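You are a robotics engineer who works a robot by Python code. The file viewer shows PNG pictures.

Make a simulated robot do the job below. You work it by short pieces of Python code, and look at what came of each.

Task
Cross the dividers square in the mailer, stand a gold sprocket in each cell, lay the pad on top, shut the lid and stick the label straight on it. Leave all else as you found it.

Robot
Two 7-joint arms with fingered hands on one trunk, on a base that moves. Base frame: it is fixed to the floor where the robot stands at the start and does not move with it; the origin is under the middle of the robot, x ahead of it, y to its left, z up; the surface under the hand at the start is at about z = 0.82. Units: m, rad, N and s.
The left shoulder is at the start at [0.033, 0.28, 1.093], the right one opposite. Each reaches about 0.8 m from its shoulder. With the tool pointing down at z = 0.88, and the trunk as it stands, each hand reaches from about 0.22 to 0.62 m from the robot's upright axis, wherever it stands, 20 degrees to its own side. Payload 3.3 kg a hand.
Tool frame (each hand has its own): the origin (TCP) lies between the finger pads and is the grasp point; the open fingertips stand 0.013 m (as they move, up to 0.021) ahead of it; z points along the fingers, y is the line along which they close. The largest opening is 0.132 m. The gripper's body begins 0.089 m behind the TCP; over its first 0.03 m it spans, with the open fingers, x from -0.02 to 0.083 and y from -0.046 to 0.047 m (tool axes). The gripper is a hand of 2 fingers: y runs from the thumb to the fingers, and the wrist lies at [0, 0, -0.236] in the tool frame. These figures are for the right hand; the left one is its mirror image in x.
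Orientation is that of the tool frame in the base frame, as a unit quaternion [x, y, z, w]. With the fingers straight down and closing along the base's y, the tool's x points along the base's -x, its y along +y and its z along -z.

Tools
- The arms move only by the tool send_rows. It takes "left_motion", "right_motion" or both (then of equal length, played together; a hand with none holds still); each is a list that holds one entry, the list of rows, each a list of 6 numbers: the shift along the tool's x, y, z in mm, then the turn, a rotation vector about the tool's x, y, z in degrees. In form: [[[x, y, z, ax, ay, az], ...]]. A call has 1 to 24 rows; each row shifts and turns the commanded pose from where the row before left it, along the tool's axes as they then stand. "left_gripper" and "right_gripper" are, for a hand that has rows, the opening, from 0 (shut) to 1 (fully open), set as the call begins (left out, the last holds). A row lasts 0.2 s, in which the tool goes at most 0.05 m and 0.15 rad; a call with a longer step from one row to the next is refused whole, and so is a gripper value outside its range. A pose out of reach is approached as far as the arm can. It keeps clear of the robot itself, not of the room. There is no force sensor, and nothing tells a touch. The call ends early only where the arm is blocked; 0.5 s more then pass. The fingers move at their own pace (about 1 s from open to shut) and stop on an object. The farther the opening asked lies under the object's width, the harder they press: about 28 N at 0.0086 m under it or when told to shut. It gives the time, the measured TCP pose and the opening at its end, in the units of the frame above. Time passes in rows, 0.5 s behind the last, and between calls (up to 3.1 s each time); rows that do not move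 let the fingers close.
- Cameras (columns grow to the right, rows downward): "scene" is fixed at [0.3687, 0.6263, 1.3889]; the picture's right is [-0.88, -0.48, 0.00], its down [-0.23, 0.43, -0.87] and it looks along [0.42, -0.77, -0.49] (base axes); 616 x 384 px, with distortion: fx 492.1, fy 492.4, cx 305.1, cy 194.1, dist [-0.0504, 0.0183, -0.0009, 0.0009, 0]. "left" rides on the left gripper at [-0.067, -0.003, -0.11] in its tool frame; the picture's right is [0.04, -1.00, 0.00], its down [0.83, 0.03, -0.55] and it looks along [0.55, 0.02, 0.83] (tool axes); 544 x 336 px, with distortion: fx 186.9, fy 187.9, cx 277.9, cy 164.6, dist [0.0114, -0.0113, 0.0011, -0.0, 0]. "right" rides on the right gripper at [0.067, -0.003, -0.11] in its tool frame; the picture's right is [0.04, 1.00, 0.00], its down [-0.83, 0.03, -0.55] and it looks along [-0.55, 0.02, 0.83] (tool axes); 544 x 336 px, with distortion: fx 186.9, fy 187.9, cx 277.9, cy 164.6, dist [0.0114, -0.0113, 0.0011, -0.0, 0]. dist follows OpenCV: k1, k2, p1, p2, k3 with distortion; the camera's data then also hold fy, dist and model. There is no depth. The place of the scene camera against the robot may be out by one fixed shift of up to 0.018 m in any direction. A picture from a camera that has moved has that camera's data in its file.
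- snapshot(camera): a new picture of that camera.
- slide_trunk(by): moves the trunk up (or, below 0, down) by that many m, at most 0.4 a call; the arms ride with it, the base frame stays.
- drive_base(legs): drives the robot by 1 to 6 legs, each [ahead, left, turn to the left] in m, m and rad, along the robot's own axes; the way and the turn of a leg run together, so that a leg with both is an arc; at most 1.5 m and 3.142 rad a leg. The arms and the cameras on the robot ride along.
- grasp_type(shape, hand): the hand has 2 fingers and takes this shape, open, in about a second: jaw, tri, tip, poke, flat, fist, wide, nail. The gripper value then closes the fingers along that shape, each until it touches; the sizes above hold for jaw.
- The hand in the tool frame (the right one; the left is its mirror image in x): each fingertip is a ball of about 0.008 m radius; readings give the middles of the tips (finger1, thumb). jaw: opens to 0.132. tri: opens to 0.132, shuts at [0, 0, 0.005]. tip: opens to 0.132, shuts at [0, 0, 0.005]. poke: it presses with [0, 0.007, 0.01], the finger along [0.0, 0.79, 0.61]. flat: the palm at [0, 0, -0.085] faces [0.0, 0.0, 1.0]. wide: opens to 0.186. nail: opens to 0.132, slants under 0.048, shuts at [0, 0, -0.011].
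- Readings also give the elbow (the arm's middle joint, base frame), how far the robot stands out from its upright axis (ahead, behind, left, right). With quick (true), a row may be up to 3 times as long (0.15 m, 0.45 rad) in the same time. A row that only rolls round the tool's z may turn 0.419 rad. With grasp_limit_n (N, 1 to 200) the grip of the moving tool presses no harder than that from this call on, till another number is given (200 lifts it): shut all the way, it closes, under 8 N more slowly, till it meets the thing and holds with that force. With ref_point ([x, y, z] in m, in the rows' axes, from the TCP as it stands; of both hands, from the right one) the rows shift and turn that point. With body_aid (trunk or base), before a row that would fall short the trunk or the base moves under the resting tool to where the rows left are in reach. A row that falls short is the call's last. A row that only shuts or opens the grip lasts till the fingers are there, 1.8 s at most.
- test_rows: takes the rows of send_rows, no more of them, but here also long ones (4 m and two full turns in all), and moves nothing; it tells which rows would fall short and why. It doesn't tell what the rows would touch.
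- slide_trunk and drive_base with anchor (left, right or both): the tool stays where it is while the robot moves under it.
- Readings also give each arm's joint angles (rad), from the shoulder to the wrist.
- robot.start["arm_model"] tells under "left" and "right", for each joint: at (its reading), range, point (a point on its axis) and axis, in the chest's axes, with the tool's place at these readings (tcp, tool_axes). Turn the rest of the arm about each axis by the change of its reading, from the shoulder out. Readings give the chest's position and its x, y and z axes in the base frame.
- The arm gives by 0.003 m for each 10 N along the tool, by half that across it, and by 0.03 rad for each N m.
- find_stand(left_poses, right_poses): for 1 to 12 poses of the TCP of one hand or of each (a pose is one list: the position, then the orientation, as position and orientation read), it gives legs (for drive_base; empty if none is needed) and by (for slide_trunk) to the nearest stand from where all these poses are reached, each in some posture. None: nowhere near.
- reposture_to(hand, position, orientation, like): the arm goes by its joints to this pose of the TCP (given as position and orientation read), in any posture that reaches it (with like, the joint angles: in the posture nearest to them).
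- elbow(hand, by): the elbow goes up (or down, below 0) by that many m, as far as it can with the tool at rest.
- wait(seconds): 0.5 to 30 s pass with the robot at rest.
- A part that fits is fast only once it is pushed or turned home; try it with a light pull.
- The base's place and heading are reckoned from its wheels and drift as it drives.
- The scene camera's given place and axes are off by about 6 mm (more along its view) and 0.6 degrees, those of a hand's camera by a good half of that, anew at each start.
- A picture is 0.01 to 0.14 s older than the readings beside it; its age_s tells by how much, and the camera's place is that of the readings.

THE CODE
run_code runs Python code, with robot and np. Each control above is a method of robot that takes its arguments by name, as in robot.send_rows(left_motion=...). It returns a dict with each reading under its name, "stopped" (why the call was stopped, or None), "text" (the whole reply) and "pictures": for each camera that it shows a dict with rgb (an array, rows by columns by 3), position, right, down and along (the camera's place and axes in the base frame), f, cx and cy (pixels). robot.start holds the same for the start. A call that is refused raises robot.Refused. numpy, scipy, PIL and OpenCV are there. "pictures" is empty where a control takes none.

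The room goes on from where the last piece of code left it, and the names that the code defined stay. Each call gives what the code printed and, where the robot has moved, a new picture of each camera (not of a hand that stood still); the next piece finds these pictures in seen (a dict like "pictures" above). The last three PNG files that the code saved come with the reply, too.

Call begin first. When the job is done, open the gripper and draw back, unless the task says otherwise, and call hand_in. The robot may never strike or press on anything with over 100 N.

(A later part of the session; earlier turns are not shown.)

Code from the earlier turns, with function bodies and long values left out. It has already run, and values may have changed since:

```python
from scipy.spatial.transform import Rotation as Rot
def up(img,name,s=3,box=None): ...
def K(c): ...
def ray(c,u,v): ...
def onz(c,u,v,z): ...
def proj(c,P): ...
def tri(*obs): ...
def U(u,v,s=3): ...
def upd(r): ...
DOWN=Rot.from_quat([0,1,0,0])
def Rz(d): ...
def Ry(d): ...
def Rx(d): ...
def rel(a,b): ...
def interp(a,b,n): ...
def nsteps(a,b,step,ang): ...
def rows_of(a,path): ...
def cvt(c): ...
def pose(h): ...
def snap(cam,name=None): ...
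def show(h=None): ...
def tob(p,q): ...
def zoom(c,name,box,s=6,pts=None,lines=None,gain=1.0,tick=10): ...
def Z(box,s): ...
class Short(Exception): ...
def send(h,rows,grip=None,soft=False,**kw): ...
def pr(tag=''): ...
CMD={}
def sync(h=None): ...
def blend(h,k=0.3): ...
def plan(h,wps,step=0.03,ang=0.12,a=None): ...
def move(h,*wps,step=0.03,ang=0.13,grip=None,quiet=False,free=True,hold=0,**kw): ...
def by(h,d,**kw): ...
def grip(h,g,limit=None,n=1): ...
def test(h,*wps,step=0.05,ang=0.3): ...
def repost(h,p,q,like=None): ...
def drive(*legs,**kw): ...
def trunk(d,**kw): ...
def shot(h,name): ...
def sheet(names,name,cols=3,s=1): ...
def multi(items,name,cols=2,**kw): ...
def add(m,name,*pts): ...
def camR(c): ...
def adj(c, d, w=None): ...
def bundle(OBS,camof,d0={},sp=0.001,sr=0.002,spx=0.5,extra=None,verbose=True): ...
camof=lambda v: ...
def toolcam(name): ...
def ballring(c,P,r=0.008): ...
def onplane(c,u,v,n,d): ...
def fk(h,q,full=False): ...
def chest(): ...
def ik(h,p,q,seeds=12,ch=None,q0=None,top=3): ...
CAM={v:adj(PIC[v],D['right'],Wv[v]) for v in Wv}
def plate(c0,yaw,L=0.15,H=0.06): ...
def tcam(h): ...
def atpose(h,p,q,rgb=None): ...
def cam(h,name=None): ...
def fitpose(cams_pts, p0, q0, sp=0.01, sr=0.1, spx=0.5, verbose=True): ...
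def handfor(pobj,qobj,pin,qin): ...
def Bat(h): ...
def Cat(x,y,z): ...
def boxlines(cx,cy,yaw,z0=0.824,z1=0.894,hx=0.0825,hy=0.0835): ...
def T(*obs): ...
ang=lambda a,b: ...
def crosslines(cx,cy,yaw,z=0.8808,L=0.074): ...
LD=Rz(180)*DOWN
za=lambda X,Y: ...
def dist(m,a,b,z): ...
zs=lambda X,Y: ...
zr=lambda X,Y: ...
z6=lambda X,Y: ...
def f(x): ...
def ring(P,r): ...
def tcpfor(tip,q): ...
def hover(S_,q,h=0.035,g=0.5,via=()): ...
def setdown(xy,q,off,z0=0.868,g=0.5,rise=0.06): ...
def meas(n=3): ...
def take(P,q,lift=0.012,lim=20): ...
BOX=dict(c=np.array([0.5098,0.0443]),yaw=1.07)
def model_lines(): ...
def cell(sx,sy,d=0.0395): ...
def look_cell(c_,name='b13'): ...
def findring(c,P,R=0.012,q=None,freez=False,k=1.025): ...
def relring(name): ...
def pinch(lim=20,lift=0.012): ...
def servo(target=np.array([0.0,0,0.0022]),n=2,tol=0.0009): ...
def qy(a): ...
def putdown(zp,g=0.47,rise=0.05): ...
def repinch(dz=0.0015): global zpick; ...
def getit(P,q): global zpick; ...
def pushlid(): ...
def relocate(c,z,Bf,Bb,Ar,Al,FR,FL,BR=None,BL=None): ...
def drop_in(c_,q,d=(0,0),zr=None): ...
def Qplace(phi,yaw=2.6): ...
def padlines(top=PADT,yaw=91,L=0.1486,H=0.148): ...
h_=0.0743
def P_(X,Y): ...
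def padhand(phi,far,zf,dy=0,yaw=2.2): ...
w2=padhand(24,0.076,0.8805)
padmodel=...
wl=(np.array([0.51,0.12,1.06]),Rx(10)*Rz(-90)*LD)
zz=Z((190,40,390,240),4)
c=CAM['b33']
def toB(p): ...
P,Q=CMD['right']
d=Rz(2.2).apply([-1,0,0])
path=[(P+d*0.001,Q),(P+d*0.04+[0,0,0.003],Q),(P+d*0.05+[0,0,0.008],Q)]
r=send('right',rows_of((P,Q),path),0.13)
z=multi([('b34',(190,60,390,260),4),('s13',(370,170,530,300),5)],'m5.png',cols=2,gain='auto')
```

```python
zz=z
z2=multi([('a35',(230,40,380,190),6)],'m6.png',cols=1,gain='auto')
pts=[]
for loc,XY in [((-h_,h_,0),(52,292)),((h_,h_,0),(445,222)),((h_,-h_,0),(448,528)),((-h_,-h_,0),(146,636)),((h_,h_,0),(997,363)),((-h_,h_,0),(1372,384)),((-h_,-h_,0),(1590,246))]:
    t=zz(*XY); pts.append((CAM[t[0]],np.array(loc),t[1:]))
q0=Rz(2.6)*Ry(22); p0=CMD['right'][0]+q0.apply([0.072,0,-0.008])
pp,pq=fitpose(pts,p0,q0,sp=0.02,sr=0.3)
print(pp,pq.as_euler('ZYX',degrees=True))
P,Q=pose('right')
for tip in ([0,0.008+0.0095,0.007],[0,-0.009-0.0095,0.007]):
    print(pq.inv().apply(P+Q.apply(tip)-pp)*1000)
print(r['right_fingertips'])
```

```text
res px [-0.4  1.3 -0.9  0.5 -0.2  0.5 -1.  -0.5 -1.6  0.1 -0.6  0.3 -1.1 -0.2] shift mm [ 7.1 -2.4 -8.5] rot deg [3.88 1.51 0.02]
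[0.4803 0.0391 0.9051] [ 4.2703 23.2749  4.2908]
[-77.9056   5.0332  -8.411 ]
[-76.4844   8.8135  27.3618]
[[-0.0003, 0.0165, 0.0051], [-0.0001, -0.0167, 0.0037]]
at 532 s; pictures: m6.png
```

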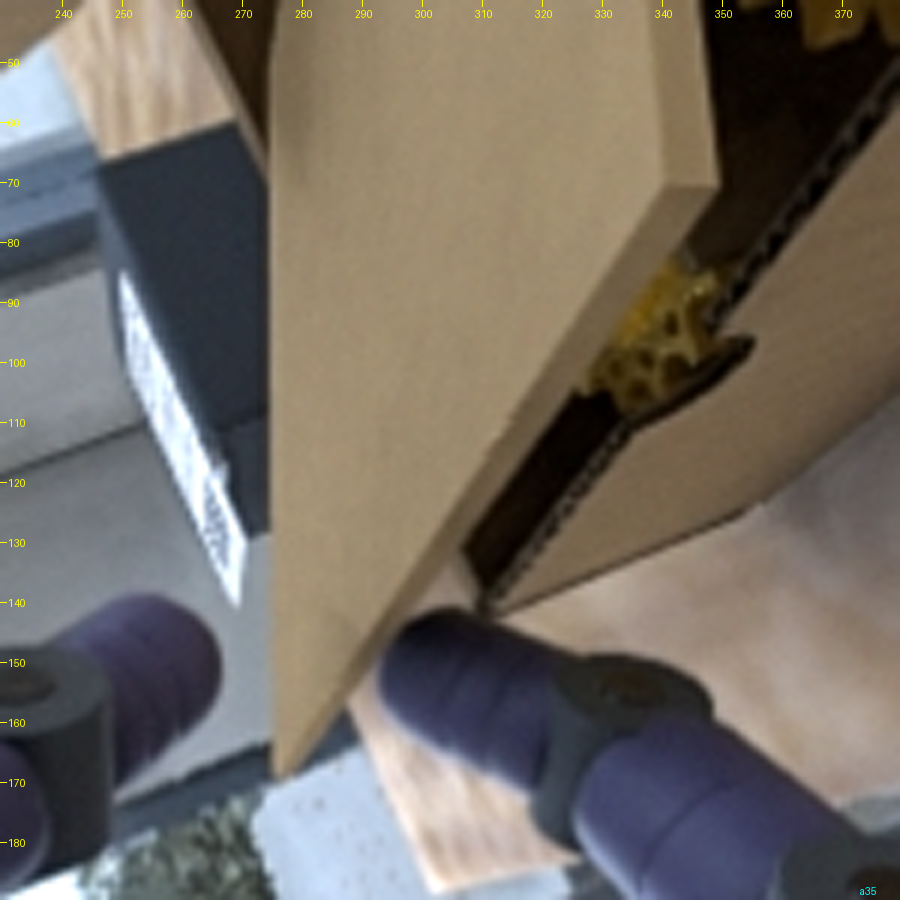

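```python
by('right',[0.022,0.004,-0.003],step=0.004)
cam('right','a36');cam('left','b35');cam('scene','s14')
z=multi([('b35',(190,60,390,260),4),('s14',(370,170,530,300),5),('a36',(230,40,380,190),5)],'m7.png',cols=2,gain='auto')
```

```text
right at [0.4322 0.0419 0.9452] err mm [ 0.7 -0.7  0.3] deg [0.4 0.2 0. ] open 0.019 t 533.8
at 534 s; pictures: scene, right, m7.png
```

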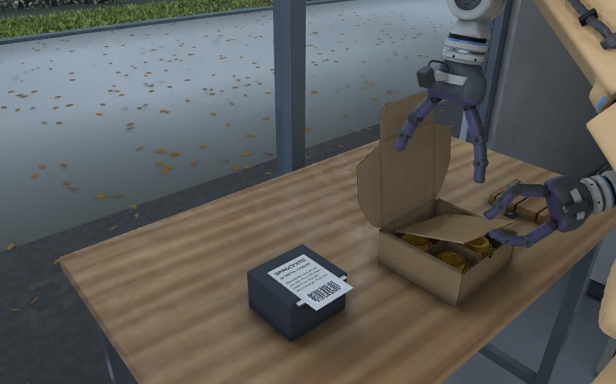

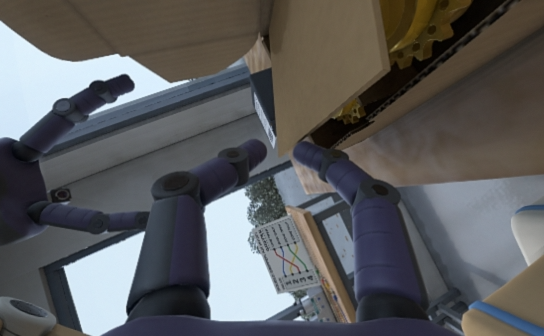

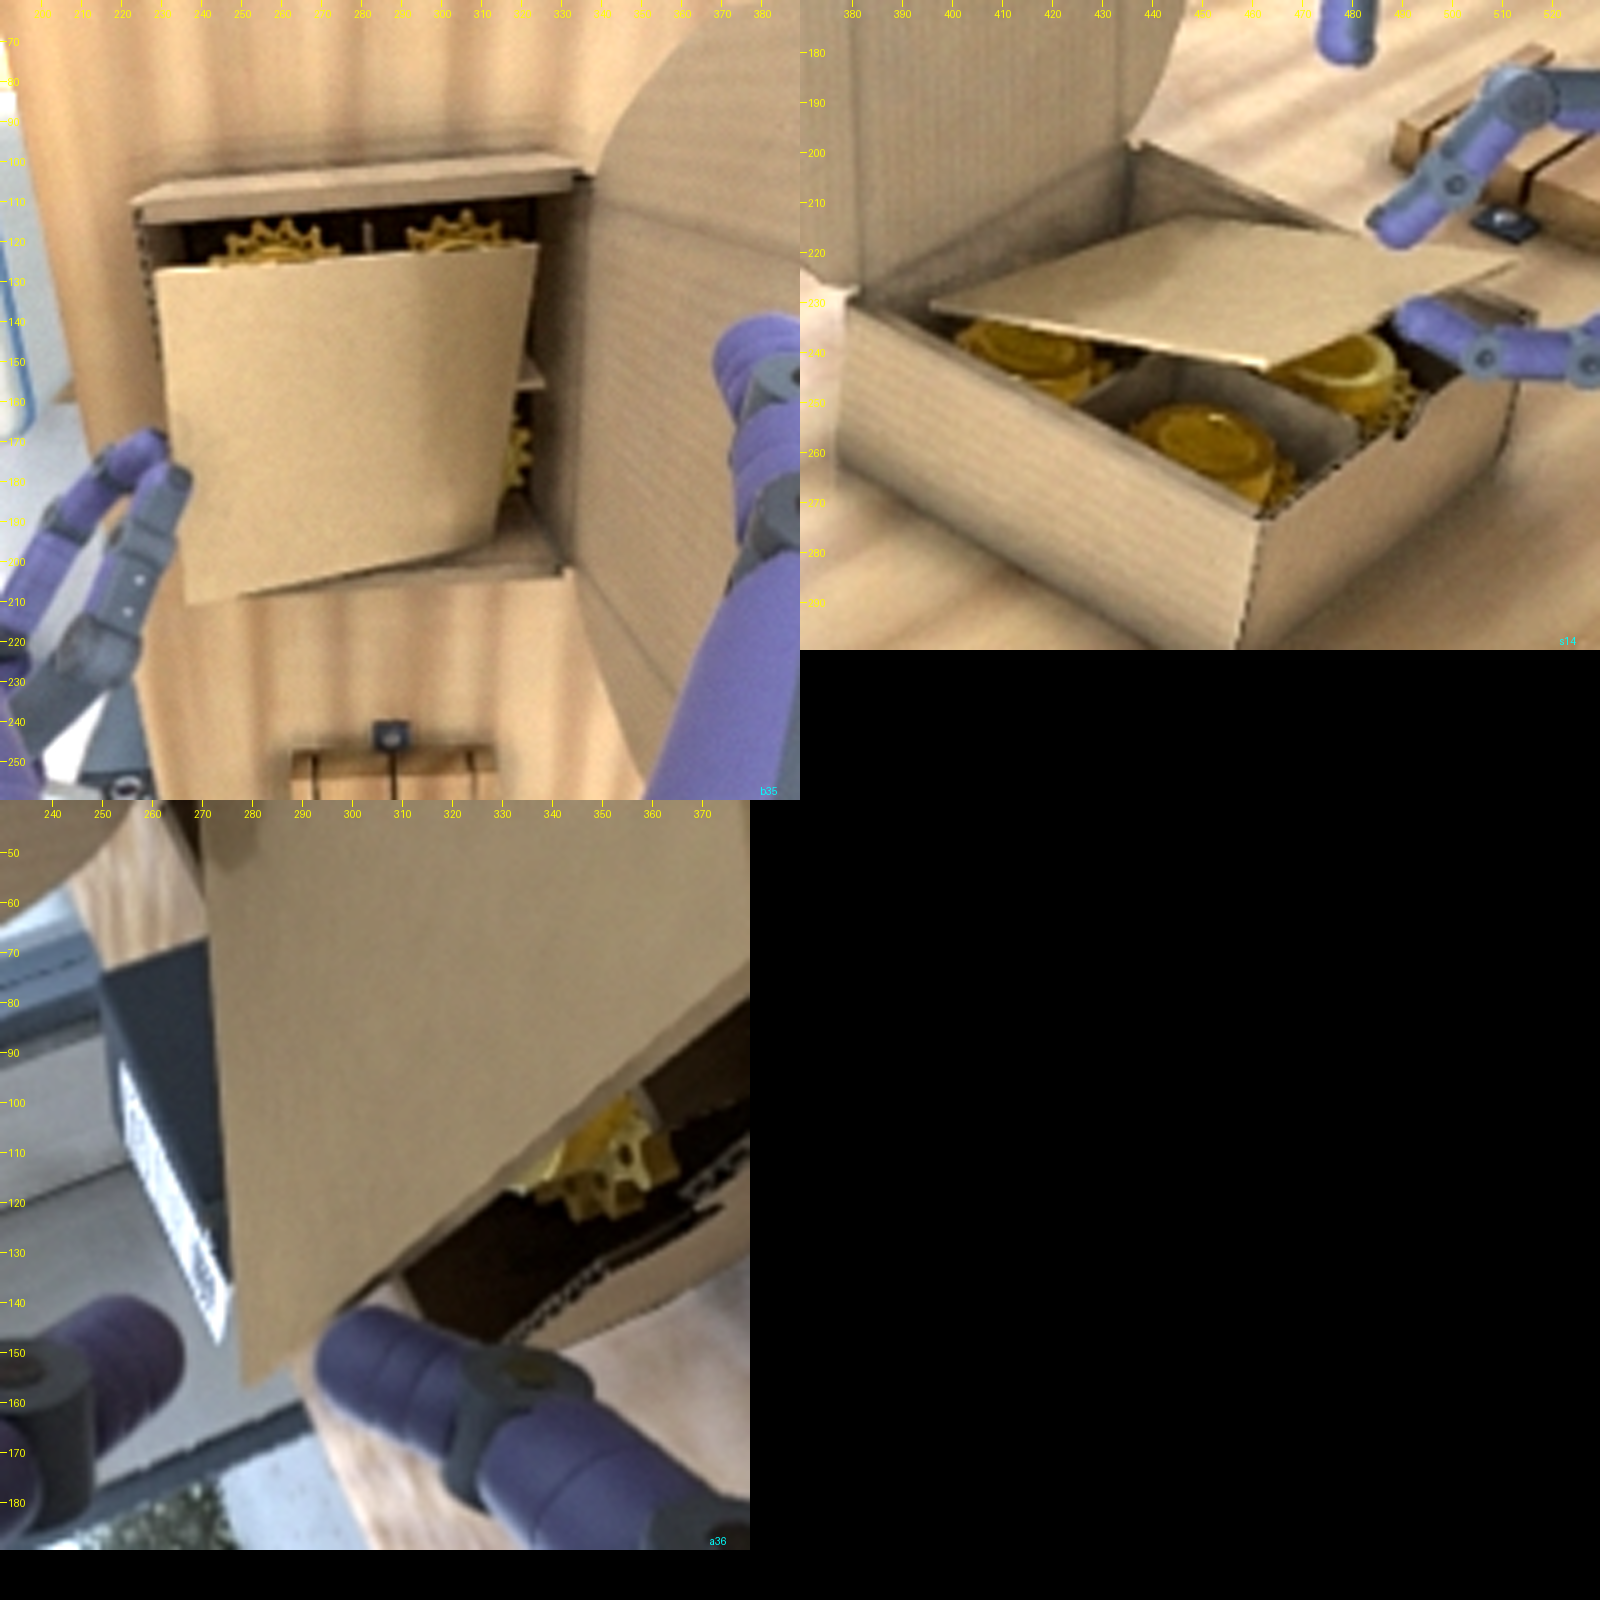

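```python
def padfit(z,items,p0=None,q0=None):
    global pp,pq
    L={'FL':(-h_,h_,0),'BL':(h_,h_,0),'BR':(h_,-h_,0),'FR':(-h_,-h_,0)}
    pts=[]
    for k,XY in items:
        t=z(*XY); pts.append((CAM[t[0]],np.array(L[k]),t[1:]))
    pp,pq=fitpose(pts,pp if p0 is None else p0,pq if q0 is None else q0,sp=0.05,sr=0.5)
    print('centre',toB(pp)*1000,'yaw,pitch,roll',(Rz(-BOX['yaw'])*pq).as_euler('ZYX',degrees=True))
    for k in L: print(k,(toB(pp+pq.apply(L[k]))*1000).round(1))
padfit(z,[('FL',(156,269)),('BL',(539,244)),('BR',(494,541)),('FR',(186,605)),('BL',(932,304)),('FL',(1268,366)),('FR',(1520,262)),('BR',(1188,216)),('FL',(243,1387))])
P,Q=pose('right')
for tip in ([0,0.0165,0.005],[0,-0.0167,0.004]):
    print(pq.inv().apply(P+Q.apply(tip)-pp)*1000,toB(P+Q.apply(tip))*1000)
```

```text
res px [-0.9  0.6 -0.5  0.  -0.9  0.1 -0.  -0.5 -1.2 -0.4 -0.7 -0.4  0.7 -0.5 -0.7 -0.1  0.4 -0.5] shift mm [27.2 -0.9 -3.8] rot deg [ 1.76 -4.31 -6.6 ]
centre [ -8.0932  -2.7259 901.2904] yaw,pitch,roll [-3.8969 18.9297  6.0707]
FL [-70.6  75.6 932.8]
BL [ 69.6  66.  884.6]
BR [ 54.5 -81.  869.8]
FR [-85.8 -71.5 918. ]
[-84.1983   4.1057  -0.3342] [-87.2409   6.7932 928.7013]
[-80.9979   9.1202  32.3438] [-73.4277   7.3862 958.902 ]
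at 534 s; pictures: none, as the robot has not moved
```

```python
by('right',[0.012,-0.004,-0.005],step=0.003)
cam('right','a37');cam('left','b36');cam('scene','s15')
z=multi([('b36',(190,60,390,260),4),('s15',(370,170,530,300),5),('a37',(230,40,380,190),5)],'m8.png',cols=2,gain='auto')
```

```text
right at [0.4441 0.0375 0.9429] err mm [ 0.4 -0.9  2.9] deg [0.2 0.2 0.1] open 0.019 t 535.1
at 535 s; pictures: scene, right, m8.png
```

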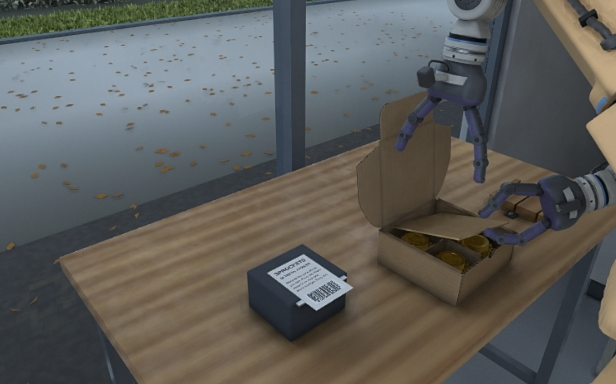

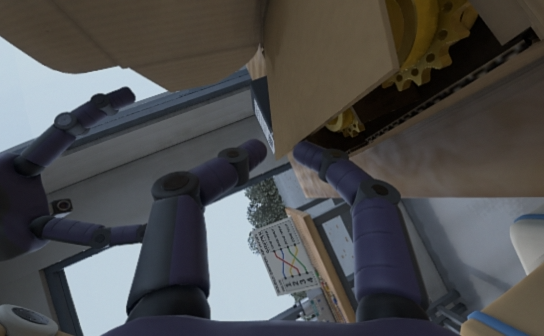

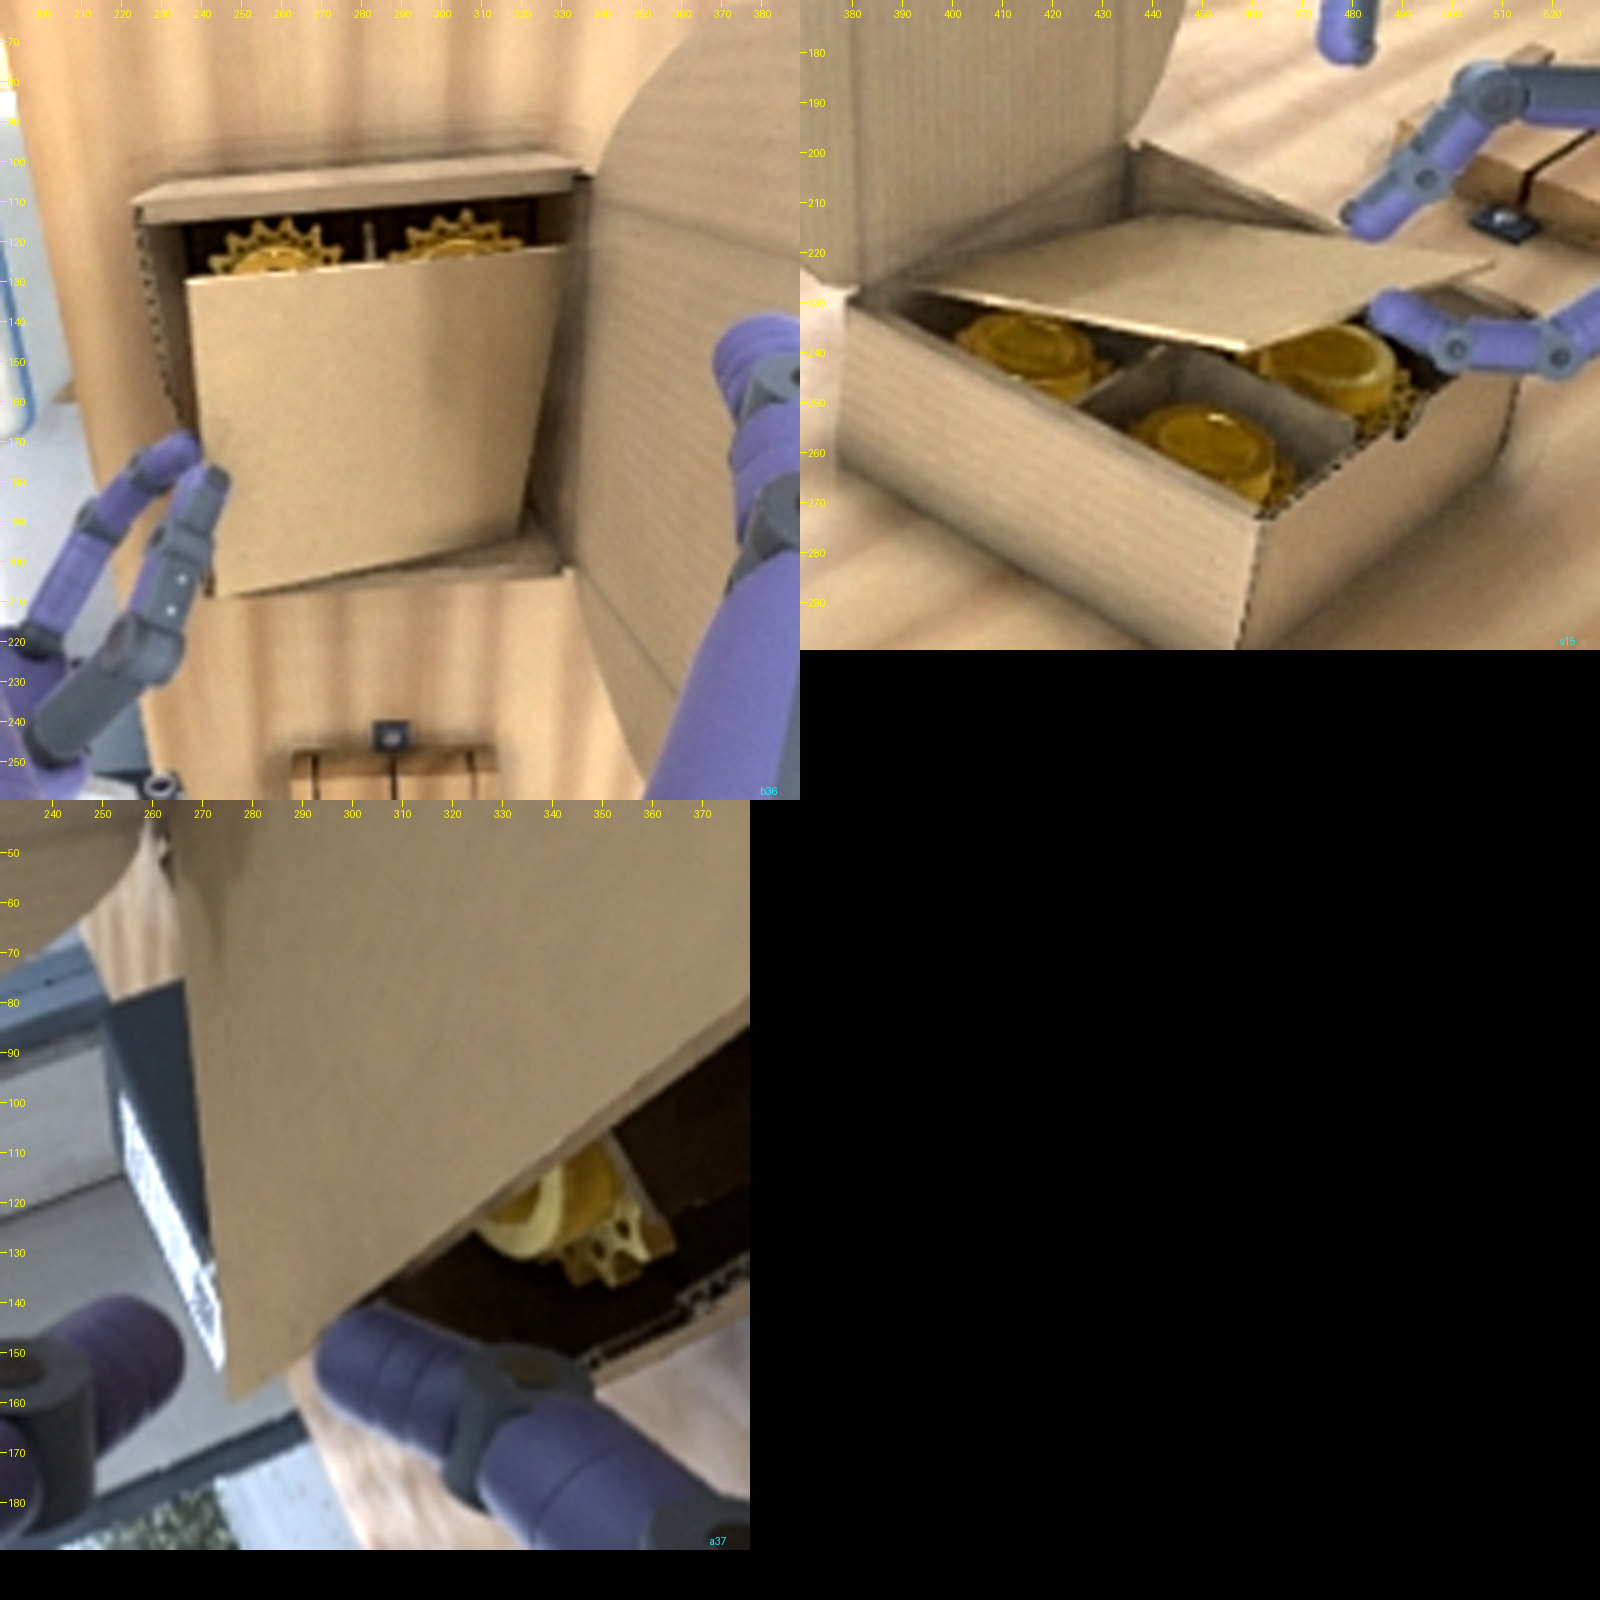

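```python
padfit(z,[('FL',(187,281)),('BL',(572,247)),('BR',(517,533)),('FR',(218,598)),('BL',(897,287)),('FL',(1250,349)),('FR',(1497,263)),('FL',(229,1399))])
by('right',[-0.02,0,-0.002],step=0.01)
cam('right','a38');cam('left','b37');cam('scene','s16')
z=multi([('b37',(190,60,390,260),4),('s16',(370,170,530,300),5)],'m9.png',cols=2,gain='auto')
```

```text
res px [-0.5  0.3 -1.  -0.6 -0.4  0.2  0.  -0.3  1.2 -1.  -1.2 -0.8 -1.  -0.3  0.6 -0.3] shift mm [12.  -1.5 -2.5] rot deg [ 3.09 -1.21  0.56]
centre [  3.8052  -4.7086 898.8047] yaw,pitch,roll [-2.3059 17.7667  9.3446]
FL [-60.3  71.2 933. ]
BL [ 81.1  65.6 887.6]
BR [ 67.9 -80.7 864.6]
FR [-73.5 -75.  910. ]
right at [0.4242 0.0371 0.9403] err mm [ 0.3 -1.1  1.4] deg [0.1 0.1 0.1] open 0.019 t 536.3
at 536 s; pictures: scene, right, m9.png
```

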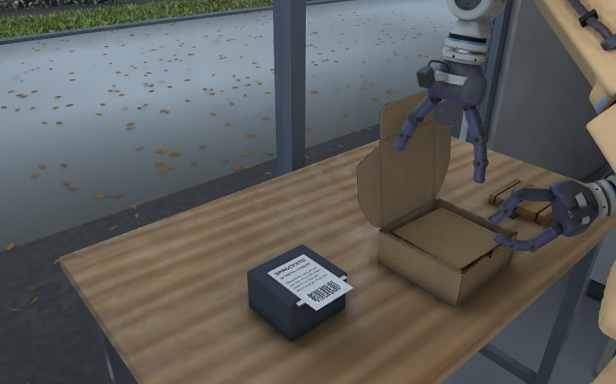

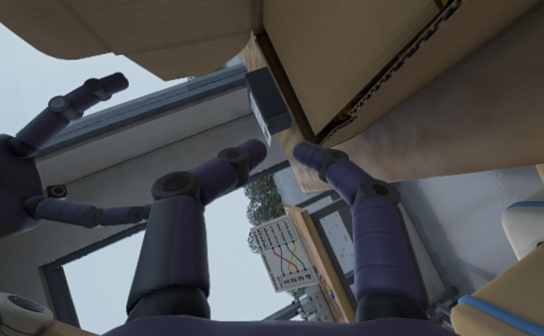

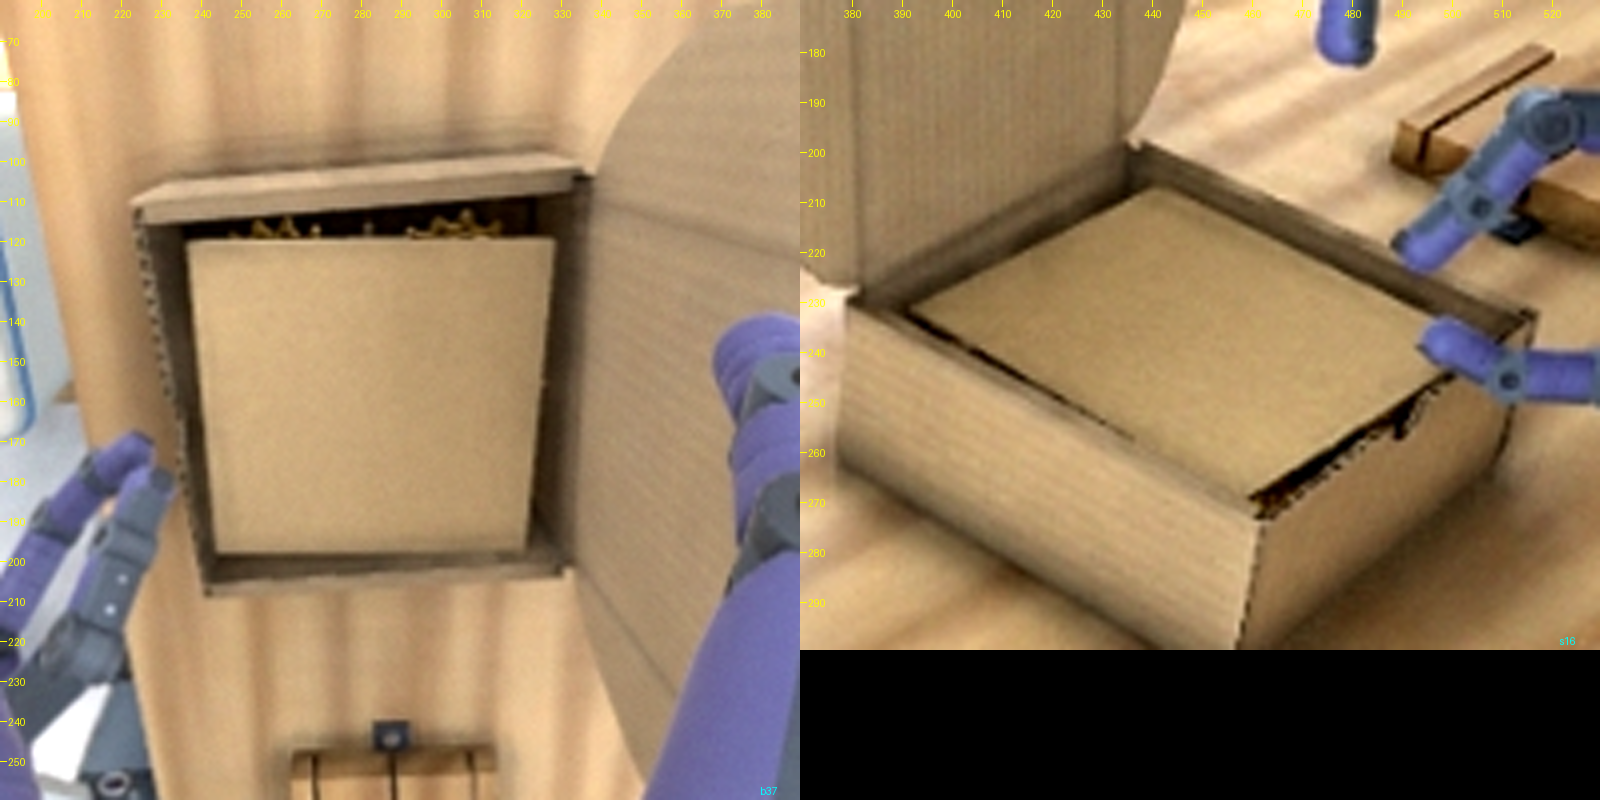

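```python
padfit(z,[('FL',(188,241)),('BL',(555,238)),('BR',(526,552)),('FR',(217,553)),('BL',(908,304)),('BR',(1152,187))],p0=np.array([0.517,0.04,0.88]),q0=Rz(0))
c=CAM['b37']
for nm,XY,z_ in [('FLo',(130,204),.889),('FLi',(142,223),.889),('BLo',(582,169),.889),('BLi',(570,190),.889),('BRo',(566,577),.889),('FRo',(204,599),.889),('padFL',(188,241),.880),('padBL',(555,238),.880),('padBR',(526,552),.880),('padFR',(217,553),.880)]:
    print(nm,toB(onz(c,*z(*XY)[1:],z_))*1000)
```

```text
res px [-0.3  0.4  0.2  0.1 -0.3 -0.6  0.4 -0.2 -0.6  0.2  0.8 -0.6] shift mm [-1.5 -2.  -1.6] rot deg [ 0.77 -0.01 -1.08]
centre [ -0.0901  -3.1719 878.4013] yaw,pitch,roll [-3.2773  0.0019  0.7733]
FL [-70.   75.2 879.4]
BL [ 78.3  66.8 879.4]
BR [ 69.8 -81.6 877.4]
FR [-78.5 -73.1 877.4]
FLo [-87.1448  92.7398 889.    ]
FLi [-83.8648  85.4194 889.    ]
BLo [ 84.5617  93.7206 889.    ]
BLi [ 80.4468  86.4348 889.    ]
BRo [ 87.0486 -90.3429 889.    ]
FRo [-86.1511 -91.3207 889.    ]
padFL [-69.3092  75.9095 880.    ]
padBL [ 77.7892  67.0475 880.    ]
padBR [ 69.8563 -81.2546 880.    ]
padFR [-78.5986 -71.7562 880.    ]
at 536 s; pictures: none, as the robot has not moved
```

```python
P,Q=CMD['right']
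wr=[(P+[-0.02,-0.06,0.05],Q),(np.array([0.45,-0.19,1.03]),Rz(90)*Ry(0)*DOWN)]
if test('right',*wr): move('right',*wr,grip=0.13)
show('right')
qL=Rz(-1.2)*LD
ctr=np.array([*BOX['c'],0])+Rz(2.2).apply([0,-0.003,0])
wl=[(np.array([0.49,0.06,1.04]),Rz(-45)*LD),(ctr+[0,0,0.97],qL),(ctr+[0,0,0.912],qL)]
if test('left',*wl):
    r=move('left',*wl,grip=0.55,grasp_limit_n=200)
    print(r['left_fingertips']); show('left')
    cam('left','b38'); cam('right','a39')
    z=multi([('b38',(100,0,460,300),2.5),('a39',(100,0,460,300),2.5)],'m10.png',cols=2,gain='auto')
```

```text
right hand would fall short: row 2, 3, 4, 5, 6, 7 (row 2: joint 4 at its end (1 is at the shoulder); short by 0.025 m and 0.0 rad; another posture of the arm reaches the last pose; with body_aid the robot looks for a place from which the rows are in reach)
right p [0.4242 0.0371 0.9403] z [ 0.592  0.735 -0.332] y [-0.433 -0.057 -0.9  ] open 0.019 q [ 0.84  0.62 -2.04  2.31  0.84 -0.67 -2.39] elb [ 0.31 -0.38  1.05]
 chest [0.1204 0.0444 1.2318] base [0.1213, 0.0001, -0.383] trunk [-0.514, 0.247]
left hand would fall short: row 6, 8 (row 6: the arm would meet the robot's body; short by 0.006 m and 0.07 rad; the last pose is in reach with the trunk moved by -0.35 m; with body_aid the robot looks for a place from which the rows are in reach)
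at 536 s; pictures: scene
```

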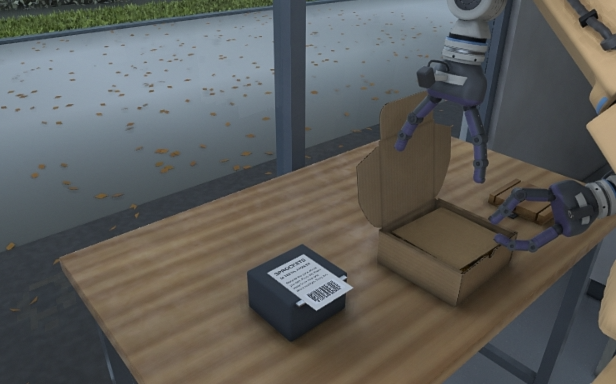

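```python
P,Q=CMD['right']
qr=Rz(90)*DOWN
for wr in ([(P+[0,-0.01,0.03],Q),(np.array([0.47,-0.16,0.98]),qr)],[(P+[0,0,0.03],Q),(np.array([0.45,-0.06,0.96]),Rot.concatenate([Q,qr]).mean()),(np.array([0.50,-0.18,1.0]),qr)]):
    if test('right',*wr): move('right',*wr); break
show('right')
print(test('left',*wl))
for yaw in (-30,-60,-90):
    print(yaw,test('left',(ctr+[-0.01,0,1.0],Rz(yaw)*LD),(ctr+[0,0,0.895],Rz(yaw)*LD)))
```

```text
right hand would fall short: row 2, 3, 4, 5, 6 (row 2: joint 4 at its end (1 is at the shoulder); short by 0.014 m and 0.087 rad; another posture of the arm reaches the last pose; with body_aid the robot looks for a place from which the rows are in reach)
every row is in reach
right at [ 0.4996 -0.1784  0.999 ] err mm [-0.4  1.6 -1. ] deg [ 0.2  0.  -0.1] open 0.019 t 539.5
right p [ 0.4996 -0.1784  0.999 ] z [-0.001  0.003 -1.   ] y [-1.     0.001  0.001] open 0.019 q [ 2.27  0.37 -2.31  1.89 -0.94  0.46 -0.15] elb [ 0.36 -0.32  1.39]
 chest [0.1219 0.045  1.2315] base [0.1213, 0.0001, -0.383] trunk [-0.514, 0.247]
left hand would fall short: row 6, 8 (row 6: the arm would meet the robot's body; short by 0.006 m and 0.07 rad; the last pose is in reach with the trunk moved by -0.05 m; with body_aid the robot looks for a place from which the rows are in reach)
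False
left hand would fall short: row 7 (row 7: the arm would meet the robot's body; short by 0.023 m and 0.0 rad; the last pose is in reach with the trunk moved by -0.35 m; with body_aid the robot looks for a place from which the rows are in reach)
-30 False
left hand would fall short: row 5, 6 (row 5: the arm would meet the robot's body; short by 0.012 m and 0.0 rad; the last pose is in reach with the trunk moved by -0.05 m; with body_aid the robot looks for a place from which the rows are in reach)
-60 False
left hand would fall short: row 3 (row 3: the arm would meet the robot's body; short by 0.033 m and 0.052 rad; the last pose is in reach with the trunk moved by -0.05 m; with body_aid the robot looks for a place from which the rows are in reach)
-90 False
at 540 s; pictures: scene, right
```

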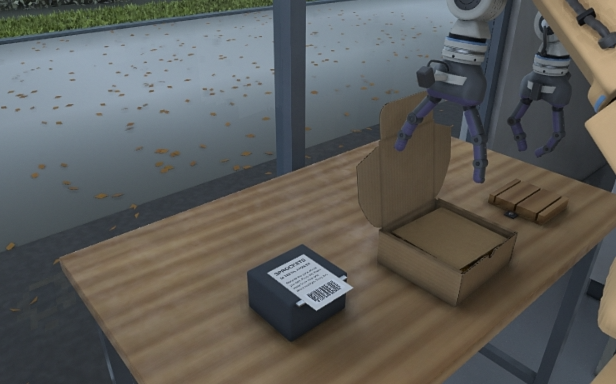

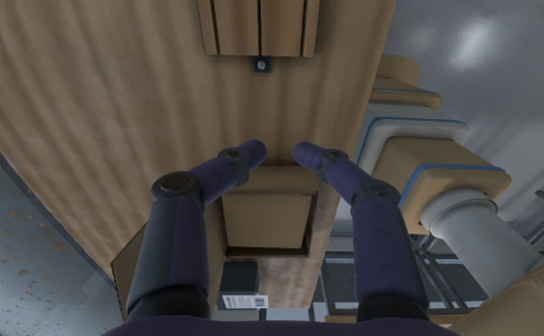

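```python
qL=Rz(-1.2)*Rx(-14)*Rz(-90)*LD
wl=[(ctr+[-0.004,0.03,1.0],qL),(ctr+[0,0.004,0.912],qL)]
if test('left',*wl,(ctr+[0,0.004,0.89],Rz(4)*qL)):
    r=move('left',*wl,grip=0.5,grasp_limit_n=200)
    print(r['left_fingertips']); show('left')
    wr=(np.array([0.47,-0.13,1.03]),Rx(-20)*Rz(90)*DOWN)
    if test('right',wr): move('right',wr,grip=1)
    cam('left','b38'); cam('right','a39')
    z=multi([('b38',(100,0,460,300),2.5),('a39',(100,0,460,300),2.5)],'m10.png',cols=2,gain='auto')
```

```text
every row is in reach
left at [0.5158 0.0428 0.9112] err mm [ 0.2  0.6 -0.8] deg [ 0.  -0.1  0.3] open 0.0664 t 542.4
[[0.0002, 0.0408, 0.0045], [-0.0002, -0.0426, 0.0041]]
left p [0.5158 0.0428 0.9112] z [-0.003 -0.242 -0.97 ] y [-1.     0.015 -0.001] open 0.0664 q [ 1.79 -0.02 -2.01  1.43 -0.91  0.28 -0.05] elb [0.42 0.29 1.28]
 chest [0.1223 0.047  1.2294] base [0.1213, 0.0001, -0.383] trunk [-0.514, 0.247]
every row is in reach
right at [ 0.4679 -0.1324  1.0302] err mm [-2.1 -2.4  0.2] deg [0.  0.1 0. ] open 0.1317 t 543.6
at 544 s; pictures: scene, right, left, m10.png
```

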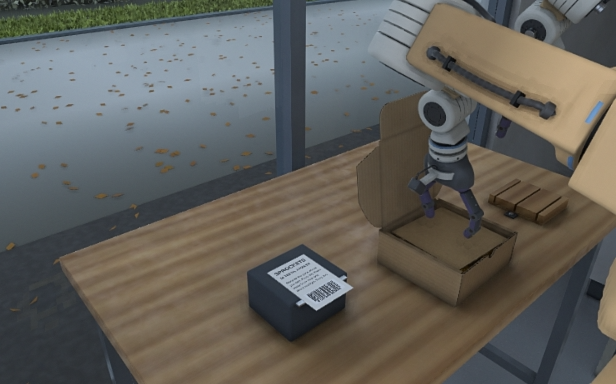

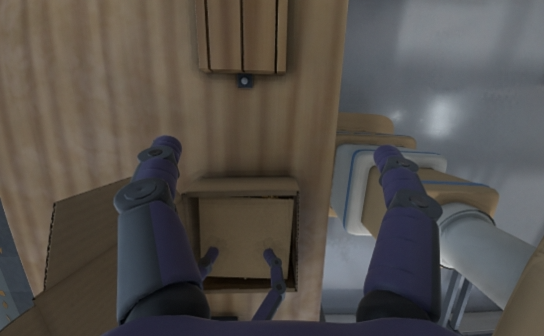

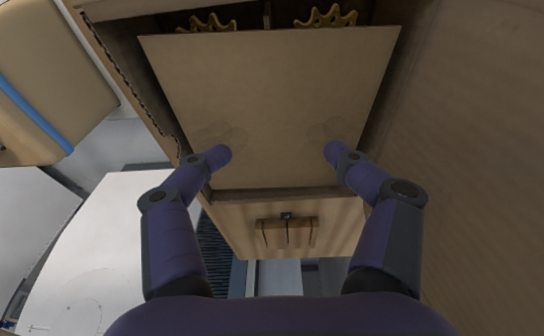

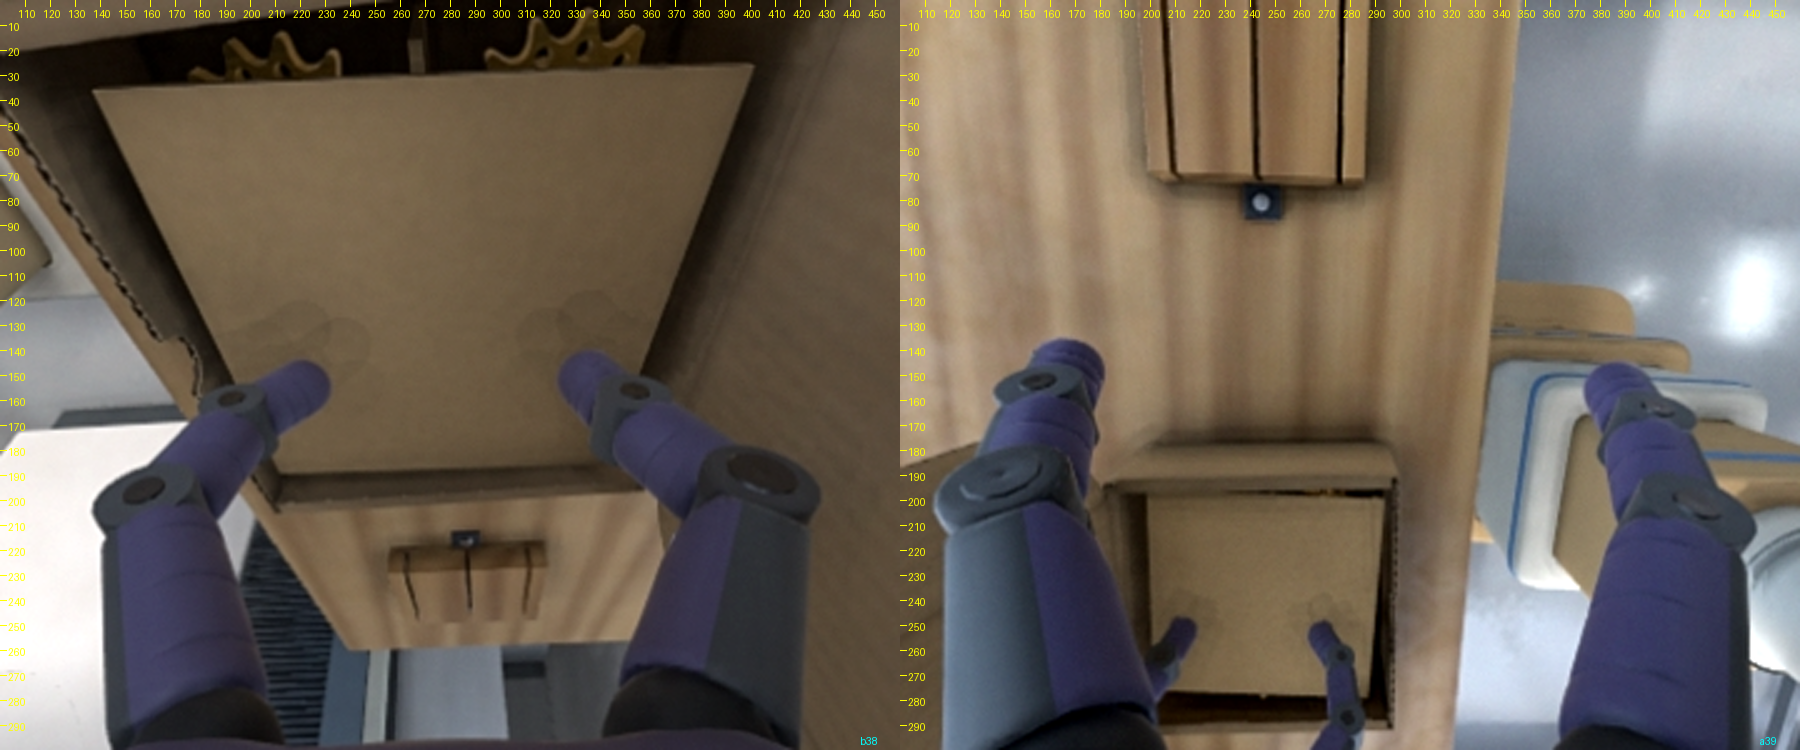

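```python
padfit(z,[('FL',(93,91)),('BL',(753,65)),('FR',(278,473))],p0=pp,q0=pq)
c=CAM['b38']
for nm,XY,z_ in [('padFL',(93,91),.880),('padBL',(753,65),.880),('padFR',(278,473),.880),('FRo',(274,514),.889),('Al',(415,40),.877)]:
    print(nm,toB(onz(c,*z(*XY)[1:],z_))*1000)
```

```text
res px [-0. -0. -0.  0.  0.  0.] shift mm [-7.  -1.4  7.5] rot deg [-4.17 -9.18  1.72]
centre [ -7.1051  -4.2846 885.9455] yaw,pitch,roll [-1.2183 -9.1804 -3.3981]
FL [-78.2  71.4 869.7]
BL [ 68.5  68.3 893.5]
BR [ 63.9 -80.  902.1]
FR [-82.7 -76.9 878.4]
padFL [-71.6065  73.2363 880.    ]
padBL [ 75.7469  65.0088 880.    ]
padFR [-81.6185 -74.7092 880.    ]
FRo [-88.6581 -94.9166 889.    ]
Al [  1.7013  75.2101 877.    ]
at 544 s; pictures: none, as the robot has not moved
```

```python
P,Q=CMD['left']
move('left',(np.array([P[0],P[1],0.896]),Q),step=0.008)
move('left',(np.array([P[0],P[1],0.8908]),Q),step=0.002)
cam('left','b39')
P,Q=CMD['left']
move('left',(P+[0.003,0.004,0],Rz(3.6)*Q),step=0.001,ang=0.012)
cam('left','b40')
by('left',[0,0,0.02],step=0.007)
cam('left','b41'); cam('right','a40')
z=multi([('b39',(100,0,460,240),2.5),('b40',(100,0,460,240),2.5),('b41',(100,0,460,240),2.5),('a40',(160,170,340,300),4.6)],'m11.png',cols=2,gain='auto')
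```

```text
left at [0.517  0.0444 0.8959] err mm [ 1.3  2.  -0.1] deg [ 0.  -0.   0.2] open 0.0664 t 544.7
left at [0.5157 0.0431 0.8943] err mm [0.  0.8 3.5] deg [-0.   0.3  0.2] open 0.0659 t 545.4
left at [0.5172 0.0459 0.8947] err mm [-1.5 -0.7  2.9] deg [-0.1  0.3 -0.3] open 0.0665 t 547.0
left at [0.5182 0.0467 0.9125] err mm [-0.1  0.3 -0.2] deg [-0.1 -0.  -0.2] open 0.0656 t 548.0
at 548 s; pictures: scene, left, m11.png
```

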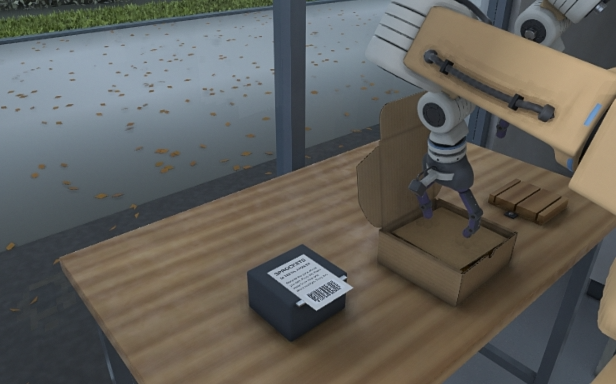

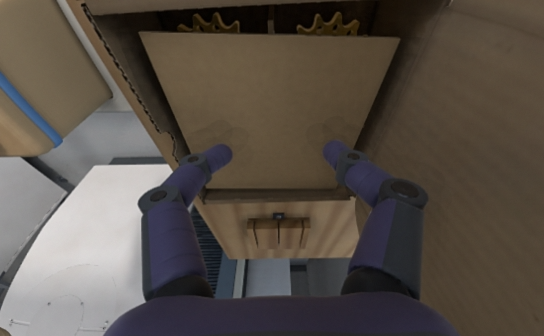

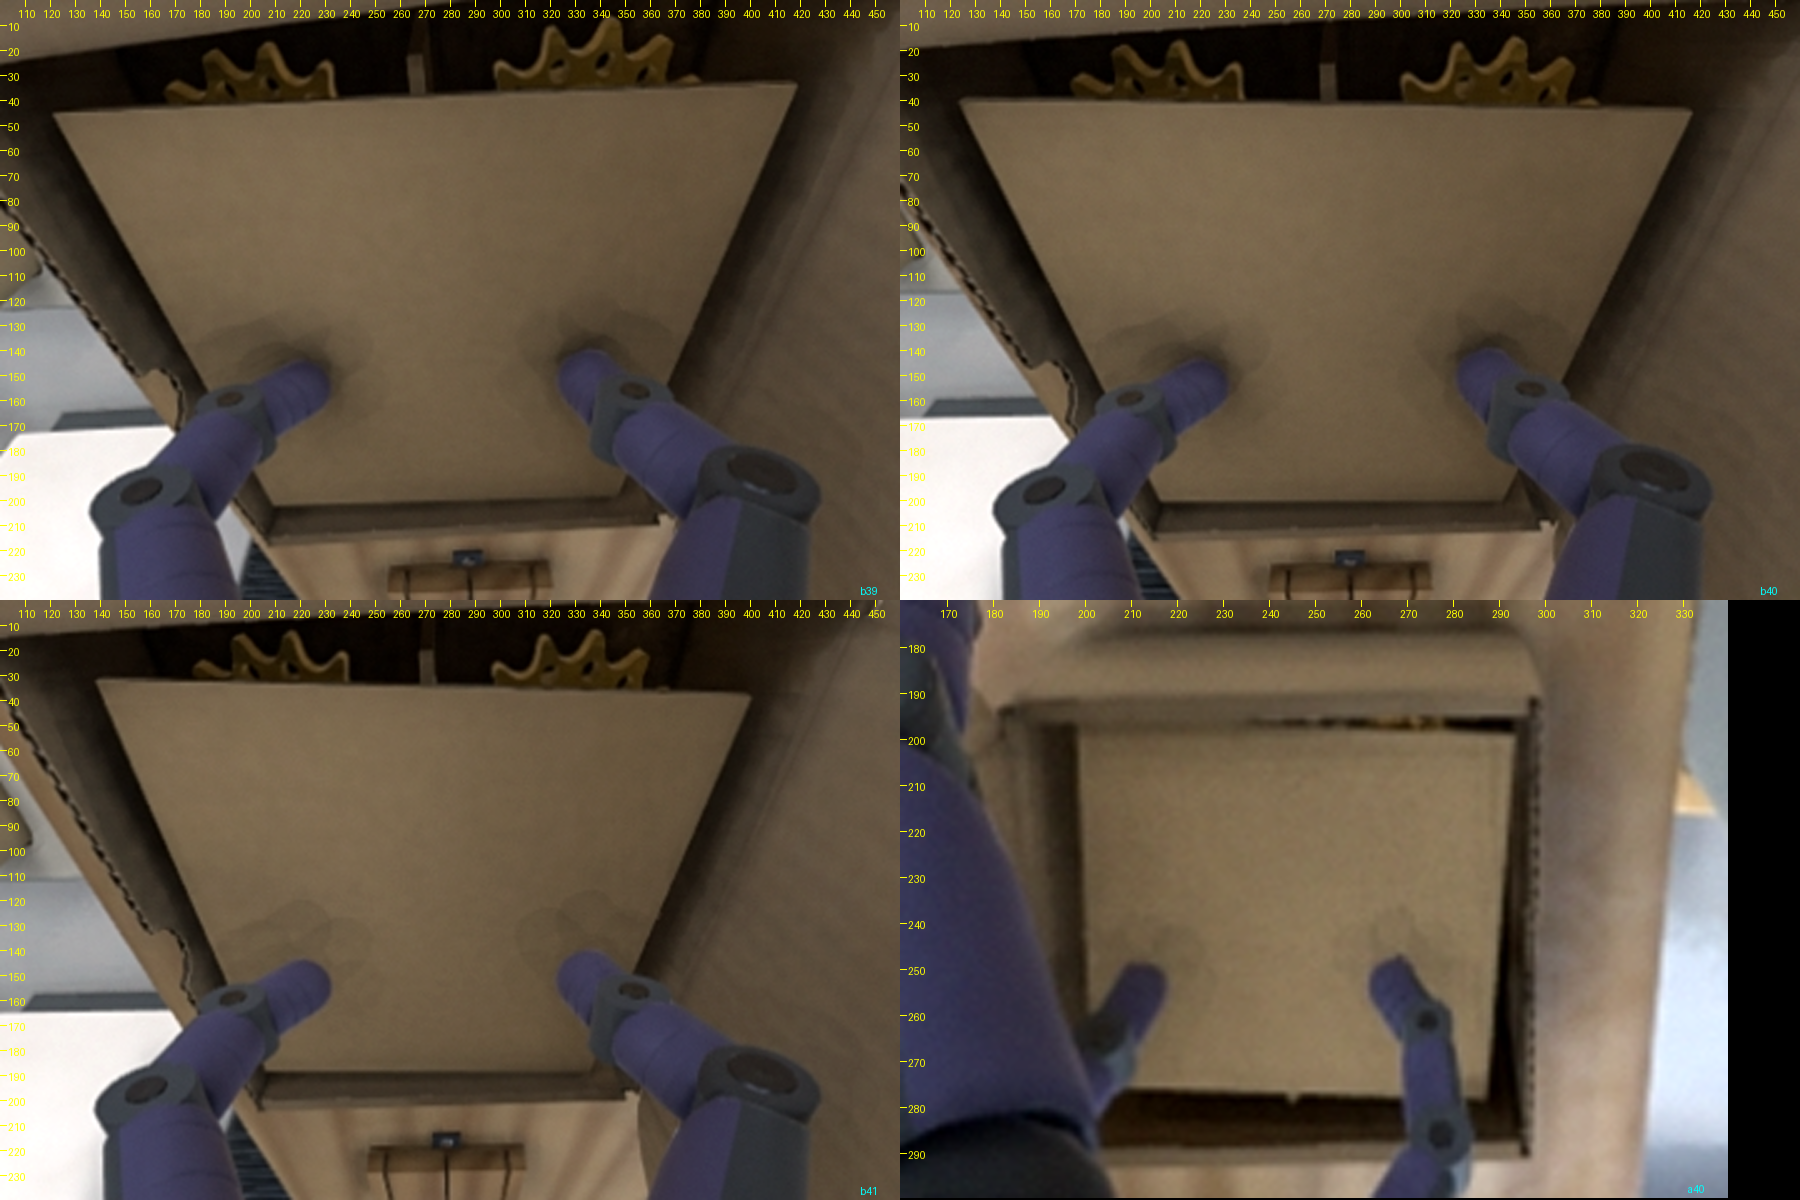

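```python
def meas(z,items):
    o={}
    for nm,XY,z_ in items:
        t=z(*XY); p=toB(onz(CAM[t[0]],*t[1:],z_))*1000; o[nm]=p; print(t[0],nm,p.round(1))
    return o
o=meas(z,[('pFL',(53,115),.880),('pBL',(798,83),.880),('pBR',(617,496),.880),('pFR',(273,507),.880),('FRo',(265,547),.889),('BRo',(662,526),.889),('Al',(415,55),.877)])
o=meas(z,[('pFL',(959,99),.880),('pBL',(1693,110),.880),('pBR',(1503,500),.880),('pFR',(1160,502),.880),('FRo',(1151,542),.889),('BRo',(1543,529),.889),('Al',(1327,64),.877)])
o=meas(z,[('pFL',(96,680),.880),('pBL',(752,696),.880),('pBR',(590,1071),.880),('pFR',(265,1071),.880),('FRo',(258,1110),.889),('BRo',(628,1099),.889),('Al',(427,650),.877)])
o=meas(z,[('pFR',(1513,735),.880),('pBR',(1077,727),.880),('pFL',(1487,1099),.880),('FRo',(1540,697),.889),('FLo',(1530,1157),.889),('BRo',(1012,708),.889)])
```

```text
b39 pFL [-70.2  73.7 880. ]
b39 pBL [ 75.1  66.2 880. ]
b39 pBR [ 67.3 -79.5 880. ]
b39 pFR [-79.2 -73.4 880. ]
b39 FRo [-87.2 -91.4 889. ]
b39 BRo [ 85.7 -90.4 889. ]
b39 Al [  2.2  76.1 877. ]
b40 pFL [-69.7  75.2 880. ]
b40 pBL [ 75.2  69.1 880. ]
b40 pBR [ 69.4 -76.  880. ]
b40 pFR [-77.3 -71.8 880. ]
b40 FRo [-84.7 -89.9 889. ]
b40 BRo [ 86.4 -85.2 889. ]
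b40 Al [  2.3  77.9 877. ]
b41 pFL [-72.   74.5 880. ]
b41 pBL [ 77.2  66.9 880. ]
b41 pBR [ 69.6 -82.1 880. ]
b41 pFR [-81.  -75.7 880. ]
b41 FRo [-88.  -94.6 889. ]
b41 BRo [ 87.5 -92.5 889. ]
b41 Al [  2.4  76.9 877. ]
a40 pFR [-79.5 -72.8 880. ]
a40 pBR [ 67.7 -76.4 880. ]
a40 pFL [-72.8  75.2 880. ]
a40 FRo [-87.1 -90.1 889. ]
a40 FLo [-88.6  92.5 889. ]
a40 BRo [ 84. -87. 889.]
at 548 s; pictures: none, as the robot has not moved
```

```python
z=multi([('a39',(170,170,320,300),6),('a40',(170,170,320,300),6)],'m12.png',cols=2,gain='auto')
```

```text
at 548 s; pictures: m12.png
```

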